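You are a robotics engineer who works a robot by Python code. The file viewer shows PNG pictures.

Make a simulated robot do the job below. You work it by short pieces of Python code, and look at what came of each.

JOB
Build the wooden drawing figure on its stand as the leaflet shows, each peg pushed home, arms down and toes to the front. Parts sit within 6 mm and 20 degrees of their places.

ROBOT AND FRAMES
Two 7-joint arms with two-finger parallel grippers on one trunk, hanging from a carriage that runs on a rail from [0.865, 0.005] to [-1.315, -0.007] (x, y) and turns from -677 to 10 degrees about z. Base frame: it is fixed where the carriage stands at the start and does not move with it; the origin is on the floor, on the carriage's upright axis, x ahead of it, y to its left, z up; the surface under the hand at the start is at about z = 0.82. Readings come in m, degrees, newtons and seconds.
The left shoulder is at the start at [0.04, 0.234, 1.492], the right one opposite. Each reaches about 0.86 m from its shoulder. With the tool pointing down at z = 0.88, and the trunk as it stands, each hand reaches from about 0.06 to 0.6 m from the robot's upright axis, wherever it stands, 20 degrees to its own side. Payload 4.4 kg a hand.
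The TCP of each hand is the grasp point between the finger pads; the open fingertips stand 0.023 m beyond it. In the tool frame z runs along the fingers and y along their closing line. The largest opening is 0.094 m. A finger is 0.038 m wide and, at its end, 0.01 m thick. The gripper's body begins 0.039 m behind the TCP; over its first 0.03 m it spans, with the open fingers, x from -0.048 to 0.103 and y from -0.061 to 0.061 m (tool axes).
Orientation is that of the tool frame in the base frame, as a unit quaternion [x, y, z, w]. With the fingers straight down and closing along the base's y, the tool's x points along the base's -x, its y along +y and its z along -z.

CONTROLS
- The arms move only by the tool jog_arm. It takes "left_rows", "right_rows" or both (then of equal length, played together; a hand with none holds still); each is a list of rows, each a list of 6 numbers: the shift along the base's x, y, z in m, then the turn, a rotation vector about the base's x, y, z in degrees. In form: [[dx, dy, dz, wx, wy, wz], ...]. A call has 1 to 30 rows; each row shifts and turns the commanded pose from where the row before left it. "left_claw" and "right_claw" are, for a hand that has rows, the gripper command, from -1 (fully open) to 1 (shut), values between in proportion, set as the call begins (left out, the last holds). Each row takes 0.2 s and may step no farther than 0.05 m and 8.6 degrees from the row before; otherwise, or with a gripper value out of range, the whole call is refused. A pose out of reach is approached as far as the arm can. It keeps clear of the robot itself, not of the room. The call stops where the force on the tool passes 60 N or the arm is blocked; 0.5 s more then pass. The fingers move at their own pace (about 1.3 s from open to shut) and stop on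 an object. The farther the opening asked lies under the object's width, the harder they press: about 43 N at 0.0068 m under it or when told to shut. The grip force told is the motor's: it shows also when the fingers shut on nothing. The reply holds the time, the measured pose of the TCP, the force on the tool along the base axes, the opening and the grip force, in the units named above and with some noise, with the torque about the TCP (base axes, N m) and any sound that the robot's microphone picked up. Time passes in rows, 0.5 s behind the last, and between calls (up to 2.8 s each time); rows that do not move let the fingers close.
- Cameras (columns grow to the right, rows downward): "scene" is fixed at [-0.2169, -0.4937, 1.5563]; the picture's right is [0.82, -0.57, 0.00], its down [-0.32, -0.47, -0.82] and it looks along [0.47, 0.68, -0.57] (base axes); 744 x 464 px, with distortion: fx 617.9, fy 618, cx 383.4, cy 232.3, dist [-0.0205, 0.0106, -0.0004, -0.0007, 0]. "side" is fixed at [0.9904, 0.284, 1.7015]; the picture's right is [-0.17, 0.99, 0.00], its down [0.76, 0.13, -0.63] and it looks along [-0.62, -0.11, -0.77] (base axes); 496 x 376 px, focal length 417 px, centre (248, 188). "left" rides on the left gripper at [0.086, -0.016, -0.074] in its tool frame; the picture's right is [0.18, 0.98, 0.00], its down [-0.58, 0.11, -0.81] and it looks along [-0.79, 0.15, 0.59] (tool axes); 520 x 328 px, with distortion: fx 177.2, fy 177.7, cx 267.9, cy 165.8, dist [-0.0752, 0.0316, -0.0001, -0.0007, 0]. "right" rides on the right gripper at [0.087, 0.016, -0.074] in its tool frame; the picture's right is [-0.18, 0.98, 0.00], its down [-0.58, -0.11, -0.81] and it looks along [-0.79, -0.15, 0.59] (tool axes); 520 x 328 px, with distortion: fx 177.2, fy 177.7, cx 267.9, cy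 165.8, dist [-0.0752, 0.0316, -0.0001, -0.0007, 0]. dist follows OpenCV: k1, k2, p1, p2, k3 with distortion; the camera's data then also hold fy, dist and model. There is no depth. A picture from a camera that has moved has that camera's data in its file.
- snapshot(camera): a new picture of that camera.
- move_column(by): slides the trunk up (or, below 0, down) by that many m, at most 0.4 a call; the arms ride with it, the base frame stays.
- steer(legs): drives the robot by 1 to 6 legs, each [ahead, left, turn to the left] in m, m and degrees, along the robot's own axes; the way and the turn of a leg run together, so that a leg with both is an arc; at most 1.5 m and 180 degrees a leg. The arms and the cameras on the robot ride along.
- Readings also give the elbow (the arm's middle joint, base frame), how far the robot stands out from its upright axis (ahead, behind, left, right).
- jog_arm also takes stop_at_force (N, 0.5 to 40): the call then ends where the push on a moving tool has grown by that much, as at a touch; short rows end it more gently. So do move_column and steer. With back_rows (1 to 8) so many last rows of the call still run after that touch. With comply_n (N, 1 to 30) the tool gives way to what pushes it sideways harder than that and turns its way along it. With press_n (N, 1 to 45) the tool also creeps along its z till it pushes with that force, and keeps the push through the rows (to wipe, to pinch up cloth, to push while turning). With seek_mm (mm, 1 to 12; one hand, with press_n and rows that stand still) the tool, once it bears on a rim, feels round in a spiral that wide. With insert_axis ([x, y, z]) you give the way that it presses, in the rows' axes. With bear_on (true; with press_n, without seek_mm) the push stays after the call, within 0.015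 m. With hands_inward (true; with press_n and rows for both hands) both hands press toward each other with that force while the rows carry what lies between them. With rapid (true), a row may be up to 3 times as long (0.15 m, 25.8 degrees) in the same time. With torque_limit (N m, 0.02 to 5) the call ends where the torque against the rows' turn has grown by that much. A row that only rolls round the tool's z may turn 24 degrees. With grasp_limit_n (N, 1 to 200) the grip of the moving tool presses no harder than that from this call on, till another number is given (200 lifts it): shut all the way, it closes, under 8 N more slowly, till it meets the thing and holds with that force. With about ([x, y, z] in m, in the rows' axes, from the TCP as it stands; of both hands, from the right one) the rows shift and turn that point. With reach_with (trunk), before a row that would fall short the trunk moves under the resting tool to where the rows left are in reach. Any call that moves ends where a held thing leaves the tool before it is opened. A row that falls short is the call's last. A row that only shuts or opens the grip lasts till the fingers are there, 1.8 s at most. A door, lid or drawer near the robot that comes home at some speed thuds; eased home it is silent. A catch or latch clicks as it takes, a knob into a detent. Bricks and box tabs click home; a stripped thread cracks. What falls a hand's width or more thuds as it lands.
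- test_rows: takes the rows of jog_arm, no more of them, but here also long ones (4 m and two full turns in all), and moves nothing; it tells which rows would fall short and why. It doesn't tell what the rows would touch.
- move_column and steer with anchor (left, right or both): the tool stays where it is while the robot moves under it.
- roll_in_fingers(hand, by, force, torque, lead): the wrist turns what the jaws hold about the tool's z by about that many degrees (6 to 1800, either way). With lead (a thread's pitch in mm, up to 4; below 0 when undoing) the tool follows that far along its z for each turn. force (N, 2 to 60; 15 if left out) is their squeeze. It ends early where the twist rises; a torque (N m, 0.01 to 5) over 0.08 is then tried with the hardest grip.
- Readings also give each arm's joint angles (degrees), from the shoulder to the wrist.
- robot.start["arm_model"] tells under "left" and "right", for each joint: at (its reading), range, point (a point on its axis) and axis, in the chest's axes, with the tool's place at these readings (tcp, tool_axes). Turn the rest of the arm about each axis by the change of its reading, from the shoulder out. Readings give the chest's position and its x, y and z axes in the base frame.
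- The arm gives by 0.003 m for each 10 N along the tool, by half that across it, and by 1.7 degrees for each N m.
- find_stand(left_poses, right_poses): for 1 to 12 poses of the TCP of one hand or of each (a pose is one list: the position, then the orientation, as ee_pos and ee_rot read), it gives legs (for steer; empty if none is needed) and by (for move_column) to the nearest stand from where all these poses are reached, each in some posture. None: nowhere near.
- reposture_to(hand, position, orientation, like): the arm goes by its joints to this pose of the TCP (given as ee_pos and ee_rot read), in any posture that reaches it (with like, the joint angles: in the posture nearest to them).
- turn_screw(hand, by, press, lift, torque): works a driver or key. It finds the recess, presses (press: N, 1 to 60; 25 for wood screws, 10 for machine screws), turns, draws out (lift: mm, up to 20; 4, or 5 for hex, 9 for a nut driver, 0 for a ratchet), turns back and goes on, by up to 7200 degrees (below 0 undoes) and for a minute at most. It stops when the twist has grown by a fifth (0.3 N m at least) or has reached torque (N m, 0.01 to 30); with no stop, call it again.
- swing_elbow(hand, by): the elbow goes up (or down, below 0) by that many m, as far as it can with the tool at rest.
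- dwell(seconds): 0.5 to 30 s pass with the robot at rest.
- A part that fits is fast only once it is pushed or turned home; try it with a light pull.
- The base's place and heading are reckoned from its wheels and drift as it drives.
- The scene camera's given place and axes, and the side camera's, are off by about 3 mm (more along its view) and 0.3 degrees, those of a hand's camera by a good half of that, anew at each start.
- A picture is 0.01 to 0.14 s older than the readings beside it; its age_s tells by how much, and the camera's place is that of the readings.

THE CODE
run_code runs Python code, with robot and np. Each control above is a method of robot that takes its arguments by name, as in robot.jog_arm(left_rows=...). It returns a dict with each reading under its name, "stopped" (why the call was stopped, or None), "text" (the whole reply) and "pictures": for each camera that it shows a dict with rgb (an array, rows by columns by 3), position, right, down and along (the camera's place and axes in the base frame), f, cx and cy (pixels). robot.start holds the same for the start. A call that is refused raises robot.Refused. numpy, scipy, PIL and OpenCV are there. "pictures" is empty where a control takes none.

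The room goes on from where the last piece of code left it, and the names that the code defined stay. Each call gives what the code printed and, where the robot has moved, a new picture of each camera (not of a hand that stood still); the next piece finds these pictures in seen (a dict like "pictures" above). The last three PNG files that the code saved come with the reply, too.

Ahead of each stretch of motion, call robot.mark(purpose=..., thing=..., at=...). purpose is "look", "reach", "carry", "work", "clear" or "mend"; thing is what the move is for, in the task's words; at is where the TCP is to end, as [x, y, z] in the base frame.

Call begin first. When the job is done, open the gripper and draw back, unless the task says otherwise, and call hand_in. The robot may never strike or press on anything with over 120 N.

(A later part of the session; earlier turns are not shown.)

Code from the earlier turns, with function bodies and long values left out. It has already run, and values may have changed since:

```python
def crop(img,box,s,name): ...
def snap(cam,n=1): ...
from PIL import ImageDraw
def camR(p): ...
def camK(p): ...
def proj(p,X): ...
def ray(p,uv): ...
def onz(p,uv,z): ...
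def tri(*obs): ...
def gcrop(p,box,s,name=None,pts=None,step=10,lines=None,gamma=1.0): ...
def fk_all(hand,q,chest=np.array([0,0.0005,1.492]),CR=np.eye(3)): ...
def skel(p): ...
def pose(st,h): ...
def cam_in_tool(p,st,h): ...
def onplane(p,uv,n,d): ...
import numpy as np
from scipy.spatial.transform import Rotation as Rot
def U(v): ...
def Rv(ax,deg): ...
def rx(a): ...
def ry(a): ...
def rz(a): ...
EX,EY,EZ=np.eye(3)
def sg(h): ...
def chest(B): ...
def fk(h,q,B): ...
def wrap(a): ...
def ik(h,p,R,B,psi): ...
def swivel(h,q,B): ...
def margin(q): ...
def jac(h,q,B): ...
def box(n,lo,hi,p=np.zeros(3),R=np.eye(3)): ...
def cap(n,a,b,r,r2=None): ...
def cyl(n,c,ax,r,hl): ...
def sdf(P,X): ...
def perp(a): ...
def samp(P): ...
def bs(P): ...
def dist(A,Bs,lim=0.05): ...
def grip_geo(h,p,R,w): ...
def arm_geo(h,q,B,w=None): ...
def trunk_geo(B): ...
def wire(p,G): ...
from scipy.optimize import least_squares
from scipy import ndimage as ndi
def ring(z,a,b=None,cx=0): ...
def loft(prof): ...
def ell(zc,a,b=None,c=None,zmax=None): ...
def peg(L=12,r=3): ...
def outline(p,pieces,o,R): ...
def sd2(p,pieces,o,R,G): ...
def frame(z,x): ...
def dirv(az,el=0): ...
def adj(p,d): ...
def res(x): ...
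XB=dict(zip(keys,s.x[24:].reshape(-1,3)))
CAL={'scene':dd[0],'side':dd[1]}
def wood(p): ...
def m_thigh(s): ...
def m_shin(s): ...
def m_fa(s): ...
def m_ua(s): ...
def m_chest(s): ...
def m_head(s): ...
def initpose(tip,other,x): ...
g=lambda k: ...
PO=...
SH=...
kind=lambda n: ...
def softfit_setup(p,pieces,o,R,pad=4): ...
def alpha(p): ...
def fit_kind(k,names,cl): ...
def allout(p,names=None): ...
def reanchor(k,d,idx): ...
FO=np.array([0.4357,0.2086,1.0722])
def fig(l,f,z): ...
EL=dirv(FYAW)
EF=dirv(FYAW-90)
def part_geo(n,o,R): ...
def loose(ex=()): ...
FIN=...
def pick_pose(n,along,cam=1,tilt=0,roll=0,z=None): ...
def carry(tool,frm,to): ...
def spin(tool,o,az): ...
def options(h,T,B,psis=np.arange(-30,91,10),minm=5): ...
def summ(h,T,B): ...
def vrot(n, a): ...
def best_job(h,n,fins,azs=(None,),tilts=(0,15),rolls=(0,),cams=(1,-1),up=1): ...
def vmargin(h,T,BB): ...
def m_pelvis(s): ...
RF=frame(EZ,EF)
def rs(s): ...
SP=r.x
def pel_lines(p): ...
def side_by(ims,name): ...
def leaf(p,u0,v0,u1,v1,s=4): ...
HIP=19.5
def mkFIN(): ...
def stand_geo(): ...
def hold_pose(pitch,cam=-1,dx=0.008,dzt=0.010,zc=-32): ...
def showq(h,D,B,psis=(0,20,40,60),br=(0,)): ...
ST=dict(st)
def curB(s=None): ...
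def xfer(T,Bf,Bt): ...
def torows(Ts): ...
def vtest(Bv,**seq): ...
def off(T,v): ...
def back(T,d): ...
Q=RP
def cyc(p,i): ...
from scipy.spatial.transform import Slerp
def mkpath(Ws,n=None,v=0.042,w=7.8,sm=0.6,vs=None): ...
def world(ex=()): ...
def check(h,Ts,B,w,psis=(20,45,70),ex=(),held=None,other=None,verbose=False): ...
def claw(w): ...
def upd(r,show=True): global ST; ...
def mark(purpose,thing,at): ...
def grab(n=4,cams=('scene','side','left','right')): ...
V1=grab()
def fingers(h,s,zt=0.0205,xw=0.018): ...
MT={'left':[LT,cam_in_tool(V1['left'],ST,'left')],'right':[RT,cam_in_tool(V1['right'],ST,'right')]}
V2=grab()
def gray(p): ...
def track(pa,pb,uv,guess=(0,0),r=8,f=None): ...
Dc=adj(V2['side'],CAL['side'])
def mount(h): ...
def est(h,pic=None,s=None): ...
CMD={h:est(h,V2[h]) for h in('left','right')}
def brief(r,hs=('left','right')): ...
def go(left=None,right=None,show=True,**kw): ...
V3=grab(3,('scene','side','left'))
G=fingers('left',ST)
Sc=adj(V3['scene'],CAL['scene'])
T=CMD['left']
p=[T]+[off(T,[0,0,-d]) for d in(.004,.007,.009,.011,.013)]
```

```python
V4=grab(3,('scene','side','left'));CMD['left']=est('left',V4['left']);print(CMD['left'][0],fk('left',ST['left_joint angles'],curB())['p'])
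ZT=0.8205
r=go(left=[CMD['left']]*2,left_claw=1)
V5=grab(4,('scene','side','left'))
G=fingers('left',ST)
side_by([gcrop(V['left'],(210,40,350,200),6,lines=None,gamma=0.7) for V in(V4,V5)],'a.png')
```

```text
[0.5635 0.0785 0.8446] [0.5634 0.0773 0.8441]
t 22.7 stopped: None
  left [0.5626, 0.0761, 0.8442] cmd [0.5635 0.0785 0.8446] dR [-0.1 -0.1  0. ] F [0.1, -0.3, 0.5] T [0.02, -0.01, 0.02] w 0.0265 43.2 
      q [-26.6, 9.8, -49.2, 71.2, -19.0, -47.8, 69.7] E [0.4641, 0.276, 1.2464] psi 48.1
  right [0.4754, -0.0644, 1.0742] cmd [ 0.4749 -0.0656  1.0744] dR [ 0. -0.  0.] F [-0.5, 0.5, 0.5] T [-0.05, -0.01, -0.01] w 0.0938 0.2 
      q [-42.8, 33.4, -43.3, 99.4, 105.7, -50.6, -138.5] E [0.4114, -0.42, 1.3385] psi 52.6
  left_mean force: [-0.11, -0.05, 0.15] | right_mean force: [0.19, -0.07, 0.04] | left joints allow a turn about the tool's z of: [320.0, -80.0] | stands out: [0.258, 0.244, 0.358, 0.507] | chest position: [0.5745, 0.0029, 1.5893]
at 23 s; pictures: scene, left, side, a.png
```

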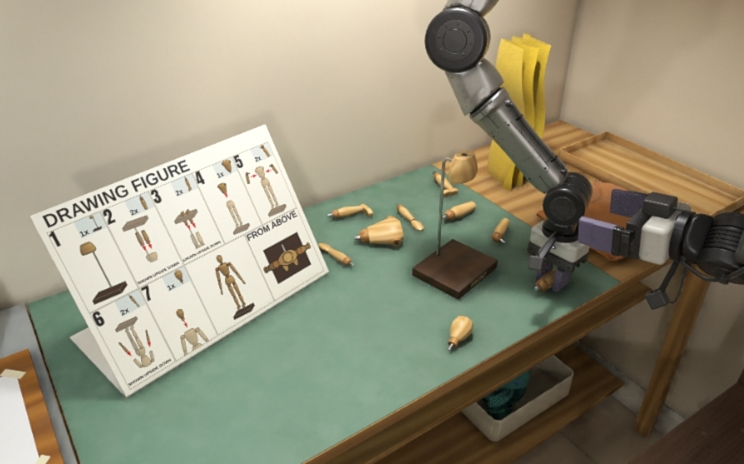

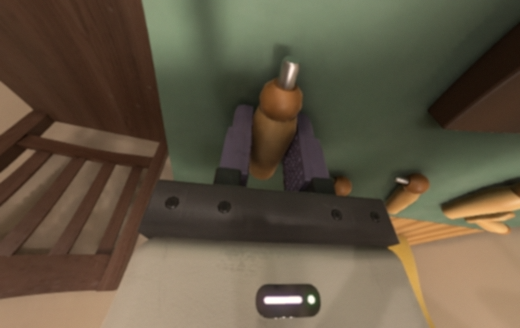

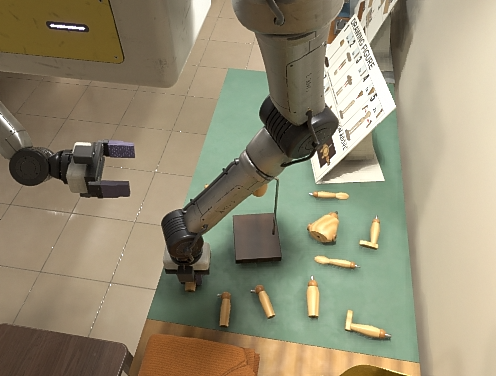

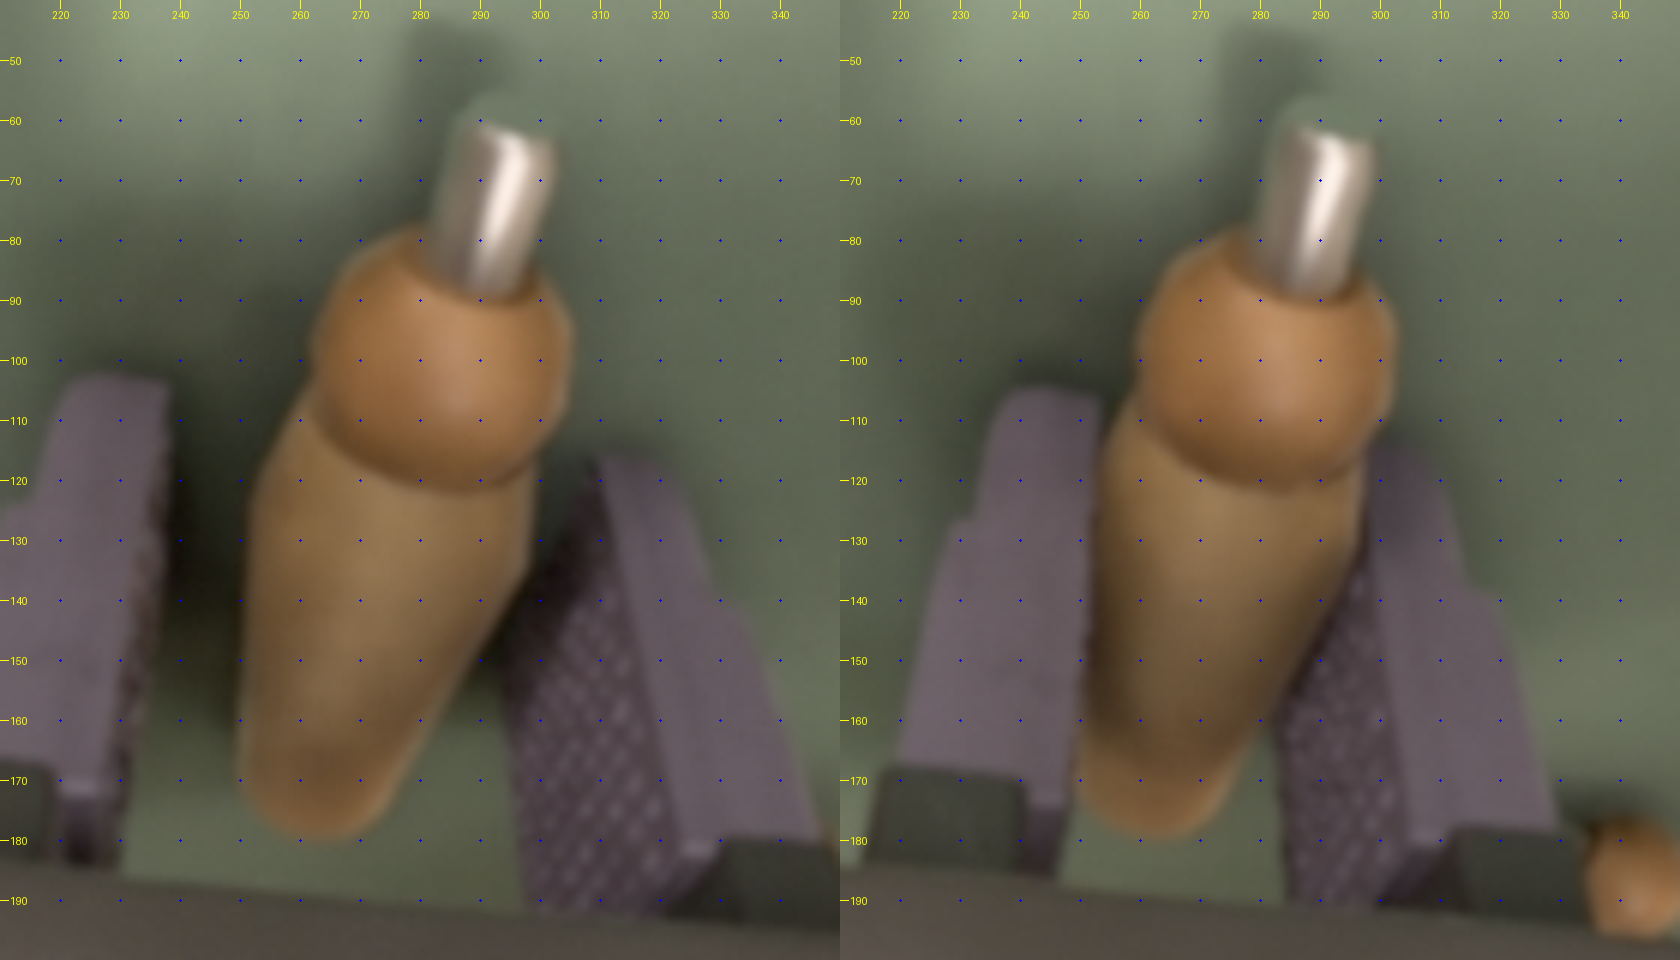

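```python
def peg(L=12,r=4): return loft([(0,r),(L-1.2,r),(L,r-1)])
PH=41.5;SP[8]=41.5;mkFIN()
def rel(T,Pp): return T[1].T@(Pp[0]-T[0]),T[1].T@Pp[1]
def comp(T,Hh): return T[0]+T[1]@Hh[0],T[1]@Hh[1]
def tool_for(Pp,Hh): R=Pp[1]@Hh[1].T; return Pp[0]-R@Hh[0],R
HL=(np.array([0.042,0,0.0092]),frame([np.cos(np.radians(4.9)),0,-np.sin(np.radians(4.9))],-EZ))
print(rel(CMD['left'],PO['thighA']))
I1=spin(tool_for(FIN['thighR'],HL),FIN['thighR'][0],195)
def slerp(A,B_,t): return Slerp([0,1],Rot.from_matrix([A,B_]))([t]).as_matrix()[0]
stg=off(I1,EL*0.04-EZ*0.024);T=CMD['left']
W=[T,off(T,[0.008,0,.035]),(np.array([0.56,0.21,0.925]),slerp(T[1],I1[1],0.7)),off(stg,EL*.05-EZ*.005),stg]
pL=mkpath(W,vs=[.02,.042,.042,.018],sm=0.8)
Hd=hold_pose(8)
pR=mkpath([CMD['right'],back(Hd,.07),Hd],vs=[.03,.02],sm=0.8);pR=[pR[0]]*(len(pL)-len(pR))+pR
check('left',pL,curB(),.027,psis=(35,50,70),ex=['thighA'],held=('thighA',HL),other=[arm_geo('right',ik('right',*T_,curB(),50)[0],curB(),.085) for T_ in pR])
check('right',pR,curB(),.085,psis=(35,50,70),ex=['thighA'])
showq('left',{str(i):pL[i] for i in range(0,len(pL),3)},curB(),(40,50,60));showq('right',{'h':Hd},curB(),(40,50,60))
print(robot.test_rows(left_rows=torows(pL),right_rows=torows(pR))['text'])
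```

```text
(array([ 0.0436, -0.0003,  0.0093]), array([[-0.087 ,  0.0129,  0.9961],
       [ 0.1234,  0.9924, -0.0021],
       [-0.9885,  0.1228, -0.088 ]]))
left rows 18 max step 0.018 7.8 | grip (0.0188, 'tip', 'rod', 18) | table (0.05, None, None, 0) | part (0.0207, 'thighA', 'pelvis', 18) | other (0.0241, 'thighA', 'tip', 16) 
    arm {35: (0.0218, 'fore', 'pelvis', 0), 50: (0.0195, 'fore', 'pelvis', 0), 70: (0.0367, 'fore', 'pelvis', 0)}
right rows 18 max step 0.029 0.0 | grip (0.0095, 'tip', 'pelvis', 17) | table (0.05, None, None, 0) | part (9,) | other (9,) 
    arm {35: (0.1, None, None, 0), 50: (0.1, None, None, 0), 70: (0.1, None, None, 0)}
0         |  -29    6  -41   71  -20  -46   63 y0.26 |  -25   10  -50   71  -18  -48   71 y0.28 |  -21   13  -60   71  -15  -50   78 y0.30
3         |  -32    9  -41   81  -15  -53   58 y0.28 |  -27   13  -50   81  -13  -54   66 y0.30 |  -22   17  -59   81  -10  -56   74 y0.32
6         |  -29   16  -38   87   13  -69   44 y0.32 |  -24   20  -47   87   17  -67   52 y0.35 |  -19   24  -57   87   20  -65   59 y0.37
9         |  -24   20  -35   82   37  -85   36 y0.35 |  -19   25  -44   82   43  -81   41 y0.38 |  -14   29  -54   82   49  -75   46 y0.40
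12        |  -20   22  -34   73   53 -101   31 y0.36 |  -16   26  -43   73   61  -95   34 y0.39 |  -11   30  -54   73   69  -89   37 y0.41
15        |  -21   22  -34   68   60 -109   29 y0.36 |  -18   26  -44   68   68 -104   32 y0.38 |  -13   29  -54   68   77  -98   34 y0.40
18        |  -25   21  -34   69   58 -107   29 y0.36 |  -21   26  -44   69   67 -102   32 y0.38 |  -16   29  -54   69   75  -96   34 y0.40
h         |  -39   -3  -46   72   80  -45 -136 y-0.18 |  -35    0  -55   72   87  -39 -135 y-0.20 |  -30    2  -63   72   95  -33 -135 y-0.22
every row is in reach
at 23 s; pictures: scene, side
```

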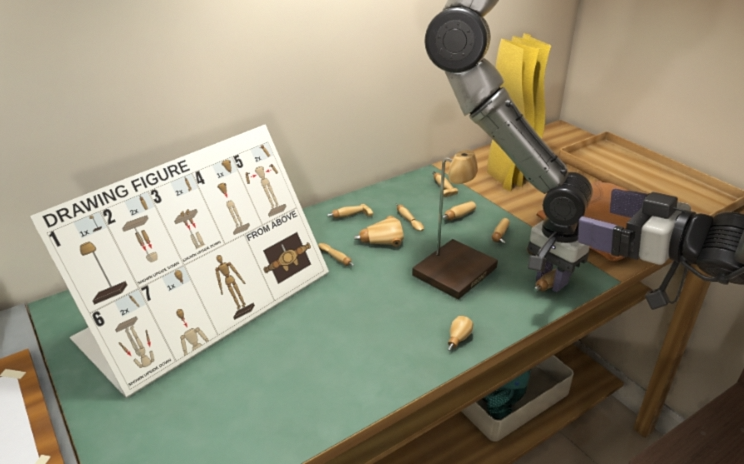

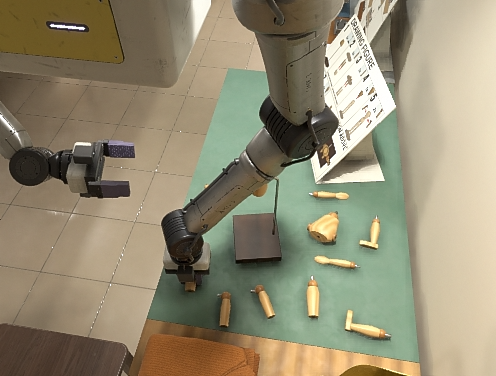

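```python
mark('carry','thigh',I1[0])
r=go(left=pL,right=pR,right_claw=claw(.085))
V6=grab(4)
def views(V): return adj(V['scene'],CAL['scene']),adj(V['side'],CAL['side']),V['left'],V['right']
def hipl(p): return [proj(p,fig(s*HIP,0,-PH)+ring(0,4.5)) for s in(1,-1)]
Pth=comp(est('left',V6['left']),HL)
def ov(p): return outline(p,m_thigh(SH['thigh']),*Pth)+outline(p,m_pelvis(SP),FO,RF)+hipl(p)
Sc,Dc,Lc,Rc=views(V6)
side_by([gcrop(Rc,(150,0,380,200),4,lines=ov(Rc),gamma=.7),gcrop(Rc,(150,0,380,200),4,gamma=.7)],'a.png')
side_by([gcrop(Lc,(170,0,400,200),4,lines=ov(Lc),gamma=.7),gcrop(Sc,(420,135,520,255),8,lines=ov(Sc),gamma=.7)],'b.png')
```

```text
t 26.7 stopped: None
  left [0.4677, 0.2151, 0.9665] cmd [0.4679 0.2168 0.9656] dR [ 0.2 -0.1 -0.2] F [0.5, -0.3, -0.1] T [0.0, -0.01, 0.01] w 0.0263 42.7 
      q [-21.4, 26.1, -44.8, 70.2, 67.7, -102.1, 33.3] E [0.5083, 0.3828, 1.2609] psi 50.4
  right [0.4377, 0.2007, 1.0504] cmd [0.4378 0.2001 1.0495] dR [0.  0.1 0.2] F [0.4, -0.3, 0.5] T [-0.05, 0.03, 0.04] w 0.085 0.0 
      q [-34.9, 0.1, -56.6, 72.7, 88.5, -38.7, -134.8] E [0.4153, -0.2083, 1.2708] psi 51.7
  left joints allow a turn about the tool's z of: [200.0, -140.0] | right joints allow a turn about the tool's z of: [300.0, -30.0] | stands out: [0.258, 0.241, 0.463, 0.304] | chest position: [0.5745, 0.0034, 1.5901]
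at 27 s; pictures: scene, right, left, side, a.png, b.png
```

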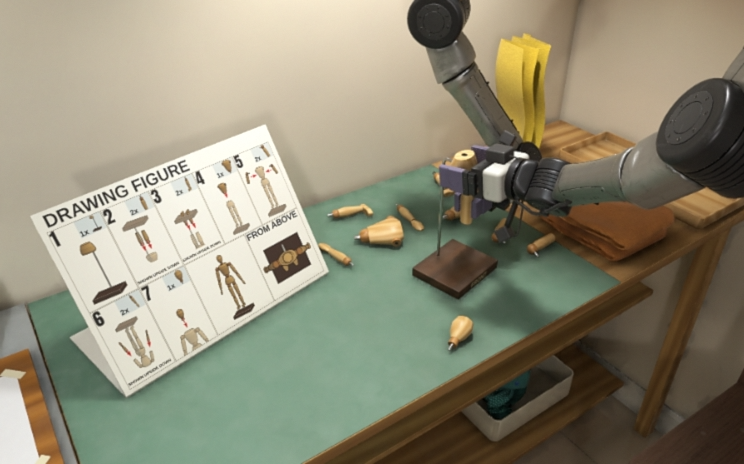

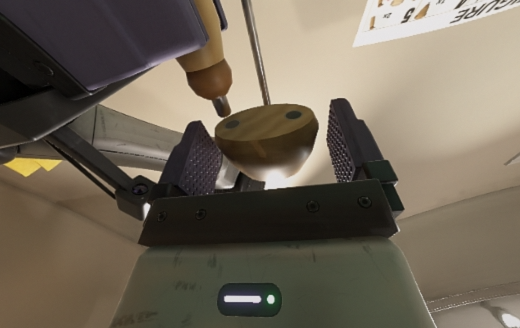

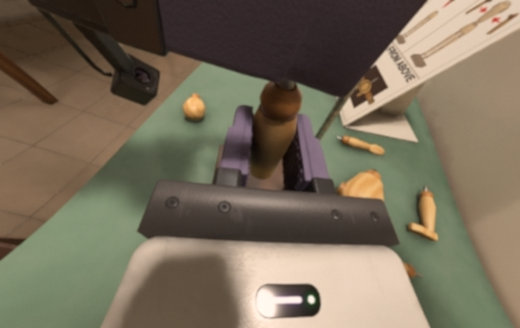

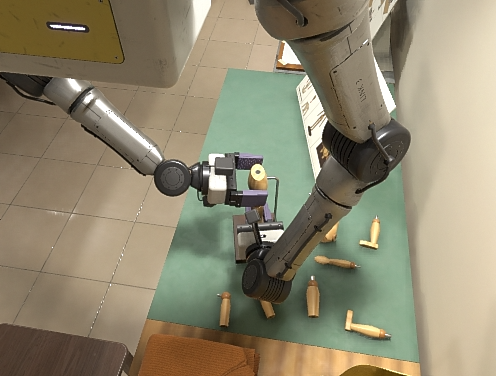

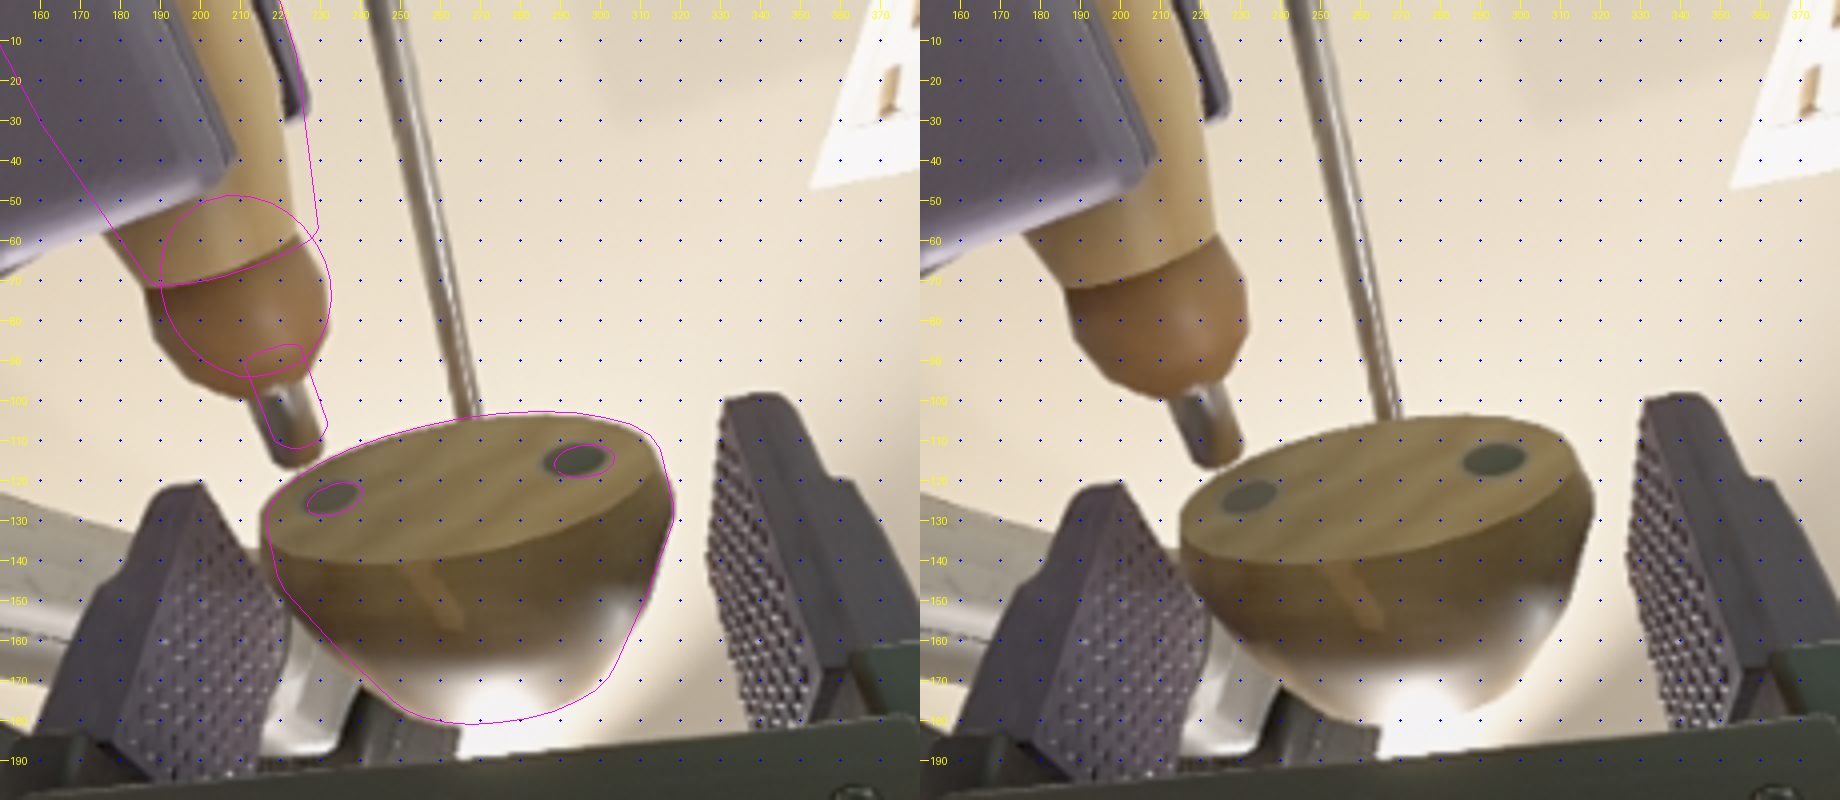

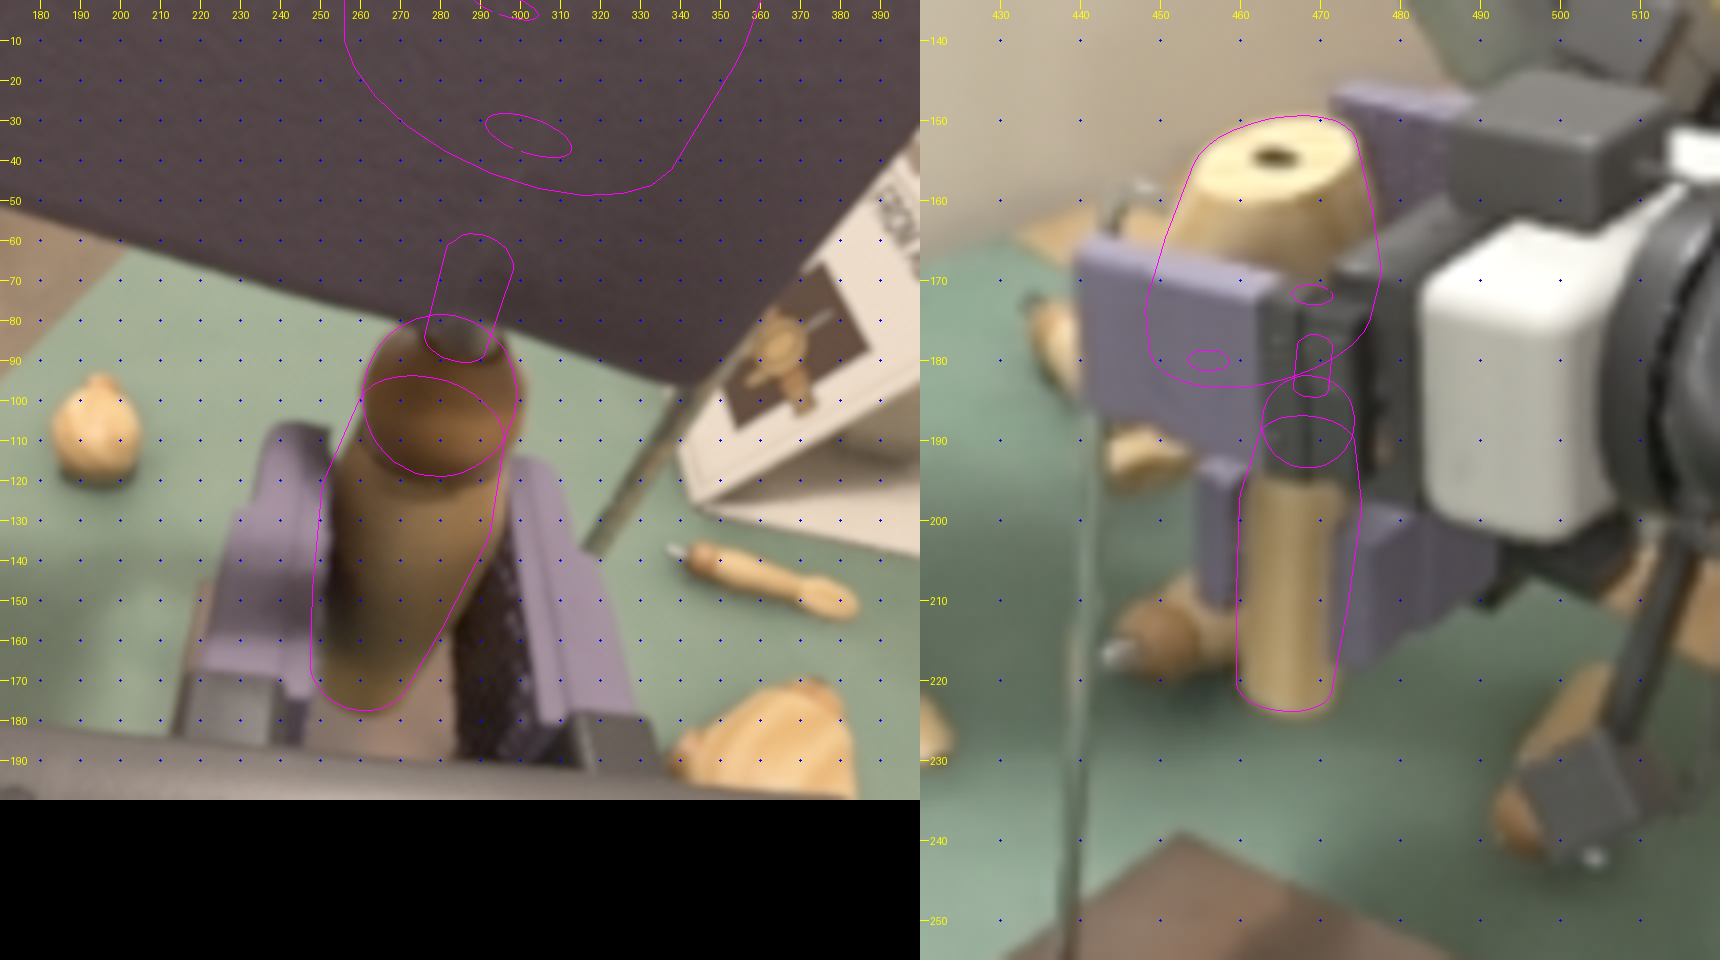

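```python
def toolcam(h,pic):
    mp,mR=mount(h);q=dict(pic);q['position']=mp;q['right'],q['down'],q['along']=mR.T;return q
print(mount('right')[0],mount('left')[0],[len(MT[h]) for h in MT])
q=toolcam('right',V6['right'])
for uv in[(200.5,120.8),(331.3,99.5)]: print('tip corner',onplane(q,uv,[1,0,0],0.0185))
for uv in[(222,154),(326.5,140)]: print('tip corner',onplane(q,uv,[1,0,0],-0.0185))
TR_=est('right',V6['right']);nz=TR_[1].T@EZ;dzz=fig(0,0,-PH)[2]-TR_[0][2]
hs=[onplane(q,uv,nz,dzz) for uv in[(232.2,124.2),(293.6,114.7)]];print(hs,np.linalg.norm(hs[0]-hs[1]))
def tofig(X): return np.array([(X-FO)@EL,(X-FO)@EF,(X-FO)[2]])*1e3
print([tofig(onz(Rc,uv,fig(0,0,-PH)[2])) for uv in[(232.2,124.2),(293.6,114.7)]])
print(tofig(TR_[0]),tofig(Hd[0]))
side_by([gcrop(Dc,(215,140,295,235),9,gamma=.7),gcrop(Rc,(180,50,330,150),7,gamma=.6)],'a.png')
```

```text
[ 0.0855  0.0168 -0.0759] [ 0.0867 -0.0168 -0.0748] [3, 3]
tip corner [ 0.0185 -0.042   0.0177]
tip corner [0.0185 0.043  0.0185]
tip corner [-0.0185 -0.042   0.0192]
tip corner [-0.0185  0.0431  0.0202]
[array([ 0.0173, -0.019 ,  0.0105]), array([0.0173, 0.0194, 0.0107])] 0.038417012594468336
[array([ 20.681 ,  -0.9147, -41.5   ]), array([-18.1203,  -0.9901, -41.5   ])]
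[  0.9268   8.1166 -22.9367] [ -0.       8.7893 -22.6861]
at 27 s; pictures: a.png
```

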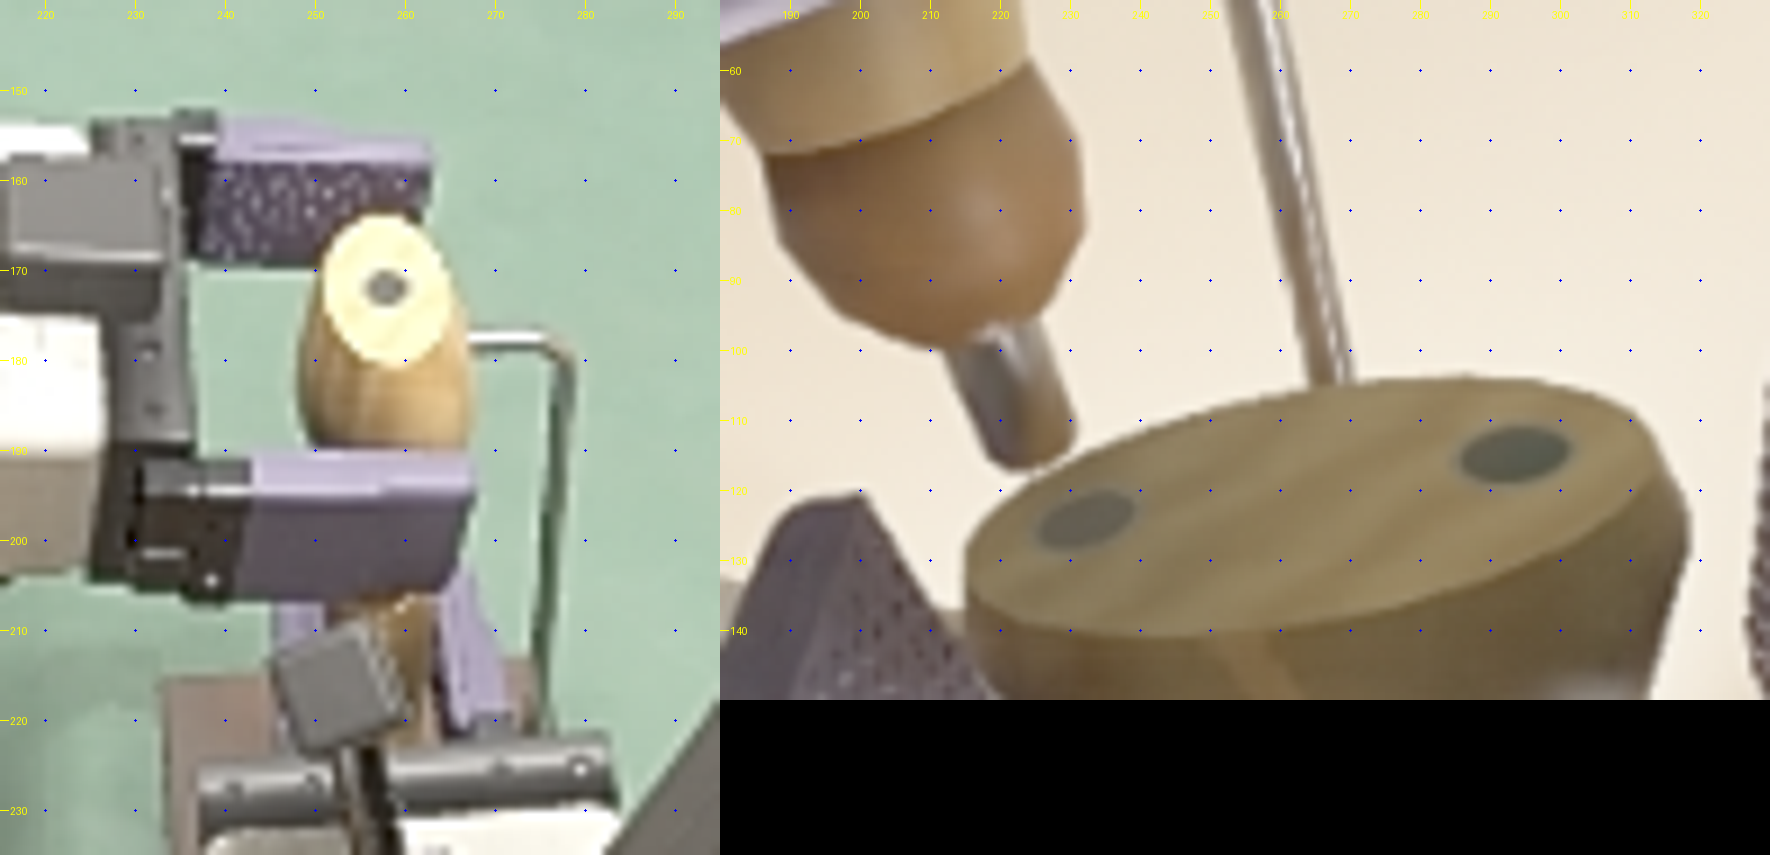

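```python
_lastmt={}
def grab(n=4,cams=('scene','side','left','right')):
    V={c:snap(c,n) for c in cams};V['st']=dict(ST)
    for h in('left','right'):
        if h in V and (h not in _lastmt or np.linalg.norm(_lastmt[h]-V[h]['position'])>0.003):
            _lastmt[h]=V[h]['position'];MT[h].append(cam_in_tool(V[h],ST,h))
    return V
for V in(V3,V4,V5,V6): MT['left'].append(cam_in_tool(V['left'],V['st'],'left'))
MT['right'].append(cam_in_tool(V6['right'],V6['st'],'right'));print(mount('left')[0],mount('right')[0])
mark('work','pelvis on the stand (hold it down)',CMD['right'][0])
r=go(right=[CMD['right']]*6,right_claw=1,press_n=25,insert_axis=[0,0,-1],bear_on=True)
V7=grab(4);Sc,Dc,Lc,Rc=views(V7)
side_by([gcrop(Dc,(215,140,295,270),7,gamma=.7),gcrop(Rc,(180,50,330,190),7,gamma=.6)],'a.png')
```

```text
[ 0.0863 -0.0163 -0.075 ] [ 0.086   0.0164 -0.0758]
t 29.1 stopped: None
  left [0.468, 0.2161, 0.9659] cmd [0.4679 0.2168 0.9656] dR [ 0.2  0.1 -0.2] F [0.4, 1.2, -0.1] T [-0.05, 0.01, -0.01] w 0.0263 43.6 
      q [-21.4, 26.1, -44.8, 70.1, 67.7, -102.1, 33.2] E [0.5083, 0.3828, 1.2609] psi 50.4
  right [0.4363, 0.2002, 1.0493] cmd [0.4363 0.2002 1.0493] dR [ 0.   0.1 -0. ] F [-1.3, -4.1, 25.5] T [0.12, 0.12, 0.05] w 0.0672 42.6 
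      q [-34.7, -0.3, -56.1, 71.5, 90.0, -40.0, -136.6] E [0.4146, -0.2032, 1.2706] psi 51.2
  left_mean force: [0.1, -0.07, -0.12] | right_mean force: [-0.33, -5.27, 23.81] | right_still pressing with: 25 | right joints allow a turn about the tool's z of: [310.0, -30.0] | stands out: [0.257, 0.24, 0.463, 0.304] | chest position: [0.5743, 0.0032, 1.5902]
at 29 s; pictures: scene, right, side, a.png
```

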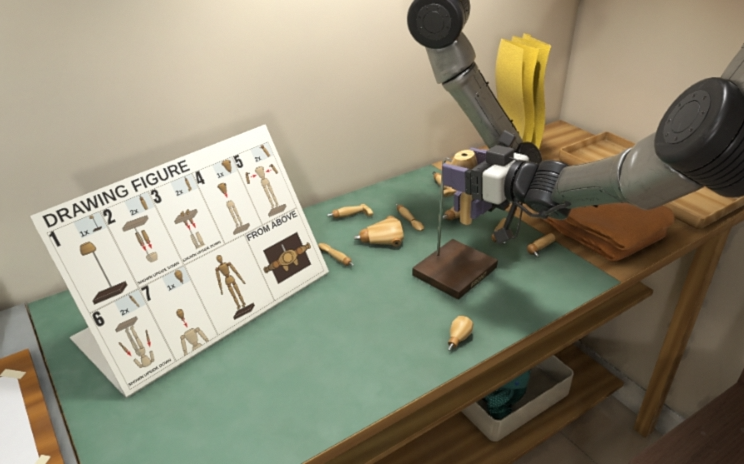

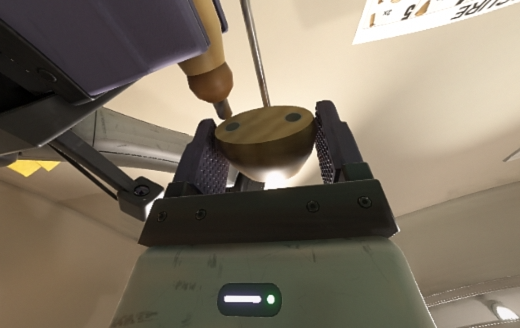

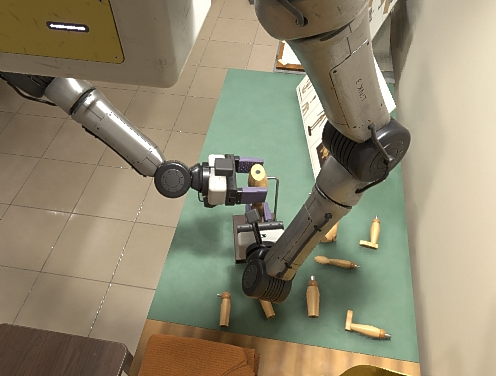

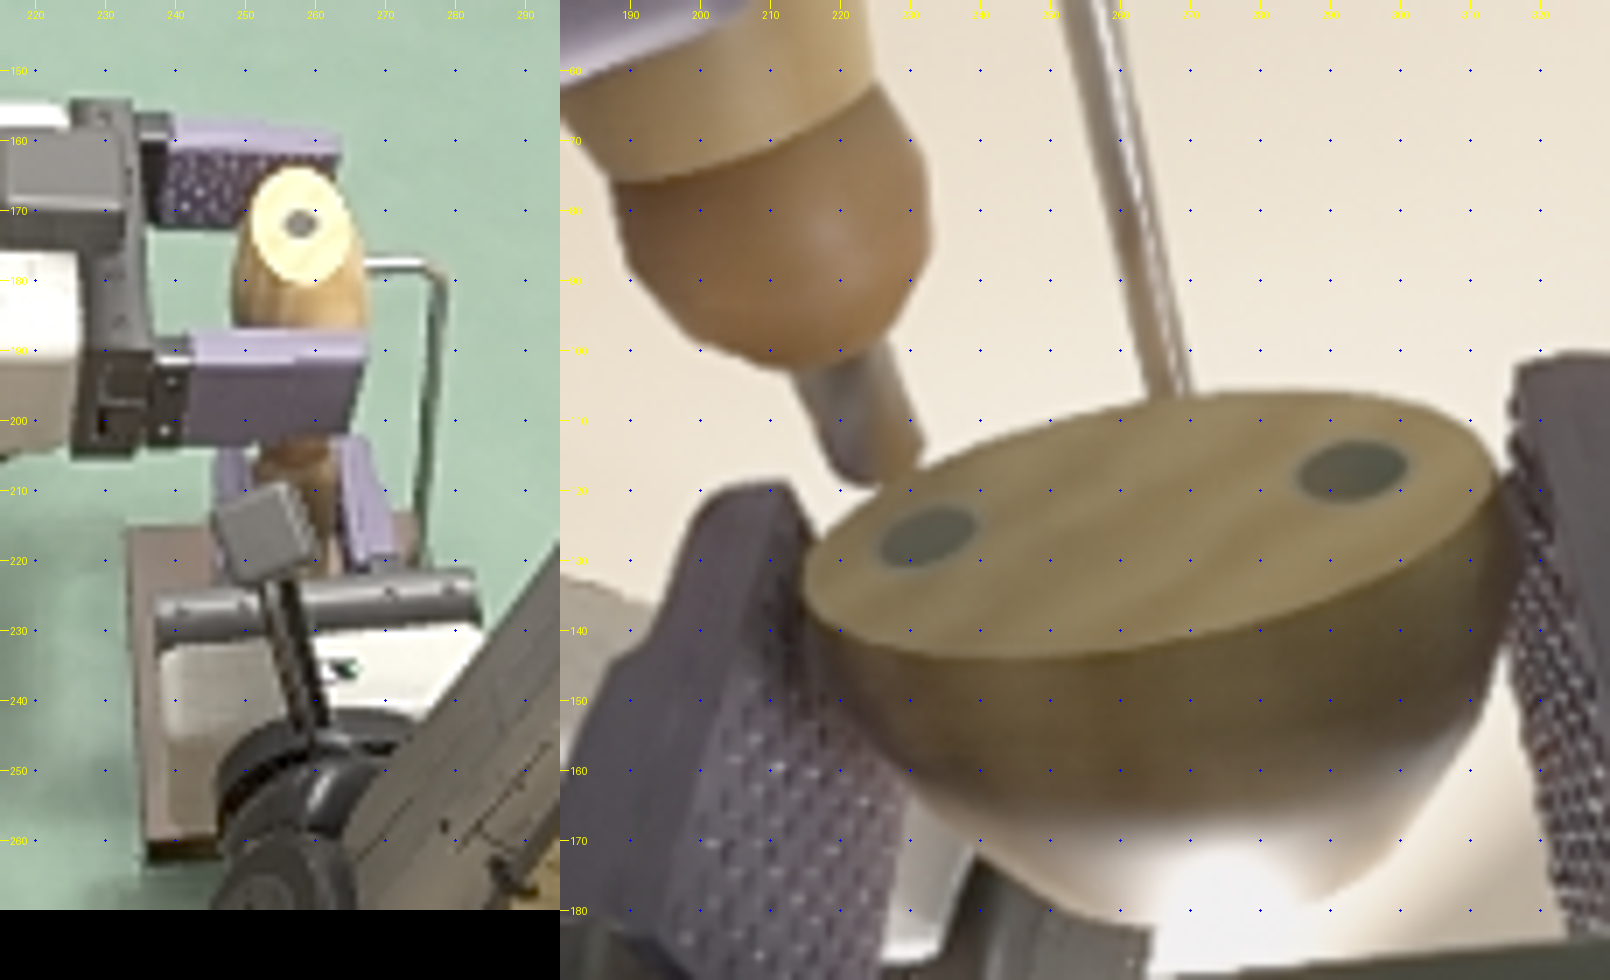

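```python
HIP=19.3;mkFIN()
def contour(p,pieces,o,R,use=None,sp=1.0):
    out=[]
    for i,L in enumerate(outline(p,pieces,o,R)):
        if use is not None and i not in use: continue
        d=np.r_[0,np.cumsum(np.linalg.norm(np.diff(L,axis=0),axis=1))];s=np.arange(0,d[-1],sp)
        f=lambda s:np.c_[np.interp(s%d[-1],d,L[:,0]),np.interp(s%d[-1],d,L[:,1])]
        X=f(s);tg=f(s+.7)-f(s-.7);n=np.c_[tg[:,1],-tg[:,0]];n/=np.linalg.norm(n,axis=1,keepdims=True)
        oth=[q for j,q in enumerate(pieces) if j!=i]
        k=sd2(p,oth,o,R,X)>0.7 if oth else np.ones(len(X),bool)
        out.append(np.c_[X,n][k])
    return np.vstack(out)
def prim_pts(P_):
    if P_[0]=='c':
        S_=ell(0,1)*1e3;return np.vstack([P_[2]+S_*P_[4],P_[3]+S_*P_[5]])
    return samp(P_)[0]
def masked(p,X,occ,m=1.5):
    k=np.ones(len(X),bool)
    for P_ in occ:
        Y=prim_pts(P_) if isinstance(P_,tuple) else P_
        c=(Y-p['position'])@camR(p);Y=Y[(c[:,2]>0.01)&(np.hypot(c[:,0],c[:,1])<2*c[:,2])]
        if len(Y)>3: k&=sd2(p,[Y],np.zeros(3),np.eye(3),X)>m
    return k
def edges(p,pieces,o,R,occ=(),rad=2.5,use=None,keep=None,thr=4,m=1.5):
    C=contour(p,pieces,o,R,use);H,W=p['rgb'].shape[:2]
    C=C[masked(p,C[:,:2],occ,m)&(C[:,0]>3)&(C[:,0]<W-3)&(C[:,1]>3)&(C[:,1]<H-3)]
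    if keep is not None: C=C[keep(C[:,0],C[:,1])]
    if not len(C): return np.zeros((0,2))
    s=np.arange(-rad-1,rad+1.01,0.1);I=ndi.gaussian_filter(p['rgb'],(0.5,0.5,0));g=0
    X=C[:,None,:2]+s[None,:,None]*C[:,None,2:]
    for c in range(3):
        v=ndi.map_coordinates(I[...,c],[X[...,1]-.5,X[...,0]-.5],order=3,mode='nearest');g=g+(v[:,20:]-v[:,:-20])**2
    g=np.sqrt(g)/2;j=g.argmax(1);ok=(j>0)&(j<g.shape[1]-1)&(g.max(1)>thr)
    return (C[:,:2]+s[10:-10][j][:,None]*C[:,2:])[ok]
def nls(rs,x0,h=0.02,fs=1.0,n=15):
    def jc(x):
        f=rs(x);return np.array([(rs(x+e*h)-f)/h for e in np.eye(len(x))]).T
    return least_squares(rs,np.array(x0,float),jac=jc,loss='soft_l1',f_scale=fs,max_nfev=n)
def dpose(Pp,x): return Pp[0]+x[:3]*1e-3,Rot.from_rotvec(np.radians(x[3:6])).as_matrix()@Pp[1]
def fitpose(model,s,Pp,cams,sig=(3,3,3,3,3,3),ssig=None,rads=(4,2.5,2),extra=None):
    """cams: list of dict(p,occ,use,keep,w)"""
    s0=np.array(s,float);ns=len(s0) if ssig is not None else 0;x=np.zeros(6+ns)
    for rad in rads:
        sh=s0+x[6:] if ns else s0
        E=[edges(c['p'],model(sh),*dpose(Pp,x),c.get('occ',()),rad*c.get('rs',1),c.get('use'),c.get('keep'),m=c.get('m',1.5)) for c in cams]
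        def rs(x):
            pc=model(s0+x[6:] if ns else s0);Pq=dpose(Pp,x)
            return np.concatenate([(sd2(c['p'],pc,*Pq,e)-c.get('b',0))*c.get('w',2) for c,e in zip(cams,E) if len(e)]+[x[:6]/np.array(sig)]+([x[6:]/ssig] if ns else [])+([extra(Pq)] if extra else []))
        r=nls(rs,x);x=r.x
    return dpose(Pp,x),(s0+x[6:] if ns else s0),E
def showfit(cams,pieces,Pp,E,name,size=620,more=None,gamma=.7,pad=8):
    ims=[]
    for c,e in zip(cams,E):
        p=c['p'];L=outline(p,pieces,*Pp);A=np.vstack(L);H,W=p['rgb'].shape[:2];lo=np.maximum(A.min(0)-pad,0);hi=np.minimum(A.max(0)+pad,[W,H]);bx=[int(v) for v in(*lo,*hi)]
        sc=min(size*1.5/(bx[3]-bx[1]),size/(bx[2]-bx[0]));im=gcrop(p,bx,sc,lines=L+(more(p) if more else []),gamma=gamma);d=ImageDraw.Draw(im)
        for u,v in e: d.ellipse([(u-bx[0])*sc-1.5,(v-bx[1])*sc-1.5,(u-bx[0])*sc+1.5,(v-bx[1])*sc+1.5],fill=(0,255,255))
        ims.append(im)
    side_by(ims,name)
def register(p,pts,sig=1.5):
    r=nls(lambda x:np.r_[np.concatenate([(proj(adj(p,np.r_[x*1e-3,0,0,0]),X)[0]-uv)/.3 for X,uv in pts]),x/sig],np.zeros(3),fs=5);print('reg',r.x,r.fun[:-3]*.3);return adj(p,np.r_[r.x*1e-3,0,0,0])
def m_thigh(s):
    rb,zc,r0,rm,zm,r1,L,pl,pr=s; z0=-(zc+rb*0.45)
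    return [peg(pl,pr),ell(-zc,rb,zmax=0),loft([(z0,r0),(-zm,rm),(-L,r1)])]
SH['thigh']=np.array([11.5,10,10.5,13.6,29,10.3,81,12,3.8])
def tight(h,s,T=None):
    p,R=T or pose(s,h);w=s[h+'_grip_width']
    return [a for a in grip_geo(h,p,R,w) if a[1] in('tip','finger','slide','rail','body','pod')]
def tilt(R): return np.degrees([R[:,2]@EL,R[:,2]@EF])
Rr=register(Rc,[(fig(HIP,0,-PH),(232.4,126.8)),(fig(-HIP,0,-PH),(293.3,117.3))])
TLc=est('left',V7['left']);oL=tight('left',ST,TLc);oR=tight('right',ST)
cs=[dict(p=Rr,occ=oL+[FO+m_pelvis(SP)[0]@RF.T],m=3),dict(p=Sc,occ=oR+[oL[0],oL[1],oL[3],oL[4]][2:],rs=.5,w=3,m=1)]
Pf,s_,E=fitpose(m_thigh,SH['thigh'],comp(TLc,(HL[0]+[.002,0,0],HL[1])),cs,ssig=np.array([1,1,1,1,2,1,2,.3,1]))
print(tofig(Pf[0]),tilt(Pf[1]),s_,rel(TLc,Pf))
cs+=[dict(p=Dc),dict(p=Lc)];E+=[[],[]]
showfit(cs,m_thigh(s_),Pf,E,'a.png',size=480,more=hipl)
```

```text
reg [-0.5004  0.1918 -1.2242] [-0.0378 -0.0573  0.0404  0.0276]
[ 20.4027   0.983  -61.5459] [-1.2868  0.183 ] [11.4358 10.3677  9.7607 13.7579 31.1522 10.6117 85.6647 12.0012  4.1689] (array([0.0456, 0.0004, 0.0085]), array([[-0.063 , -0.0048,  0.998 ],
       [-0.0663,  0.9978,  0.0006],
       [-0.9958, -0.0662, -0.0632]]))
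at 29 s; pictures: a.png
```

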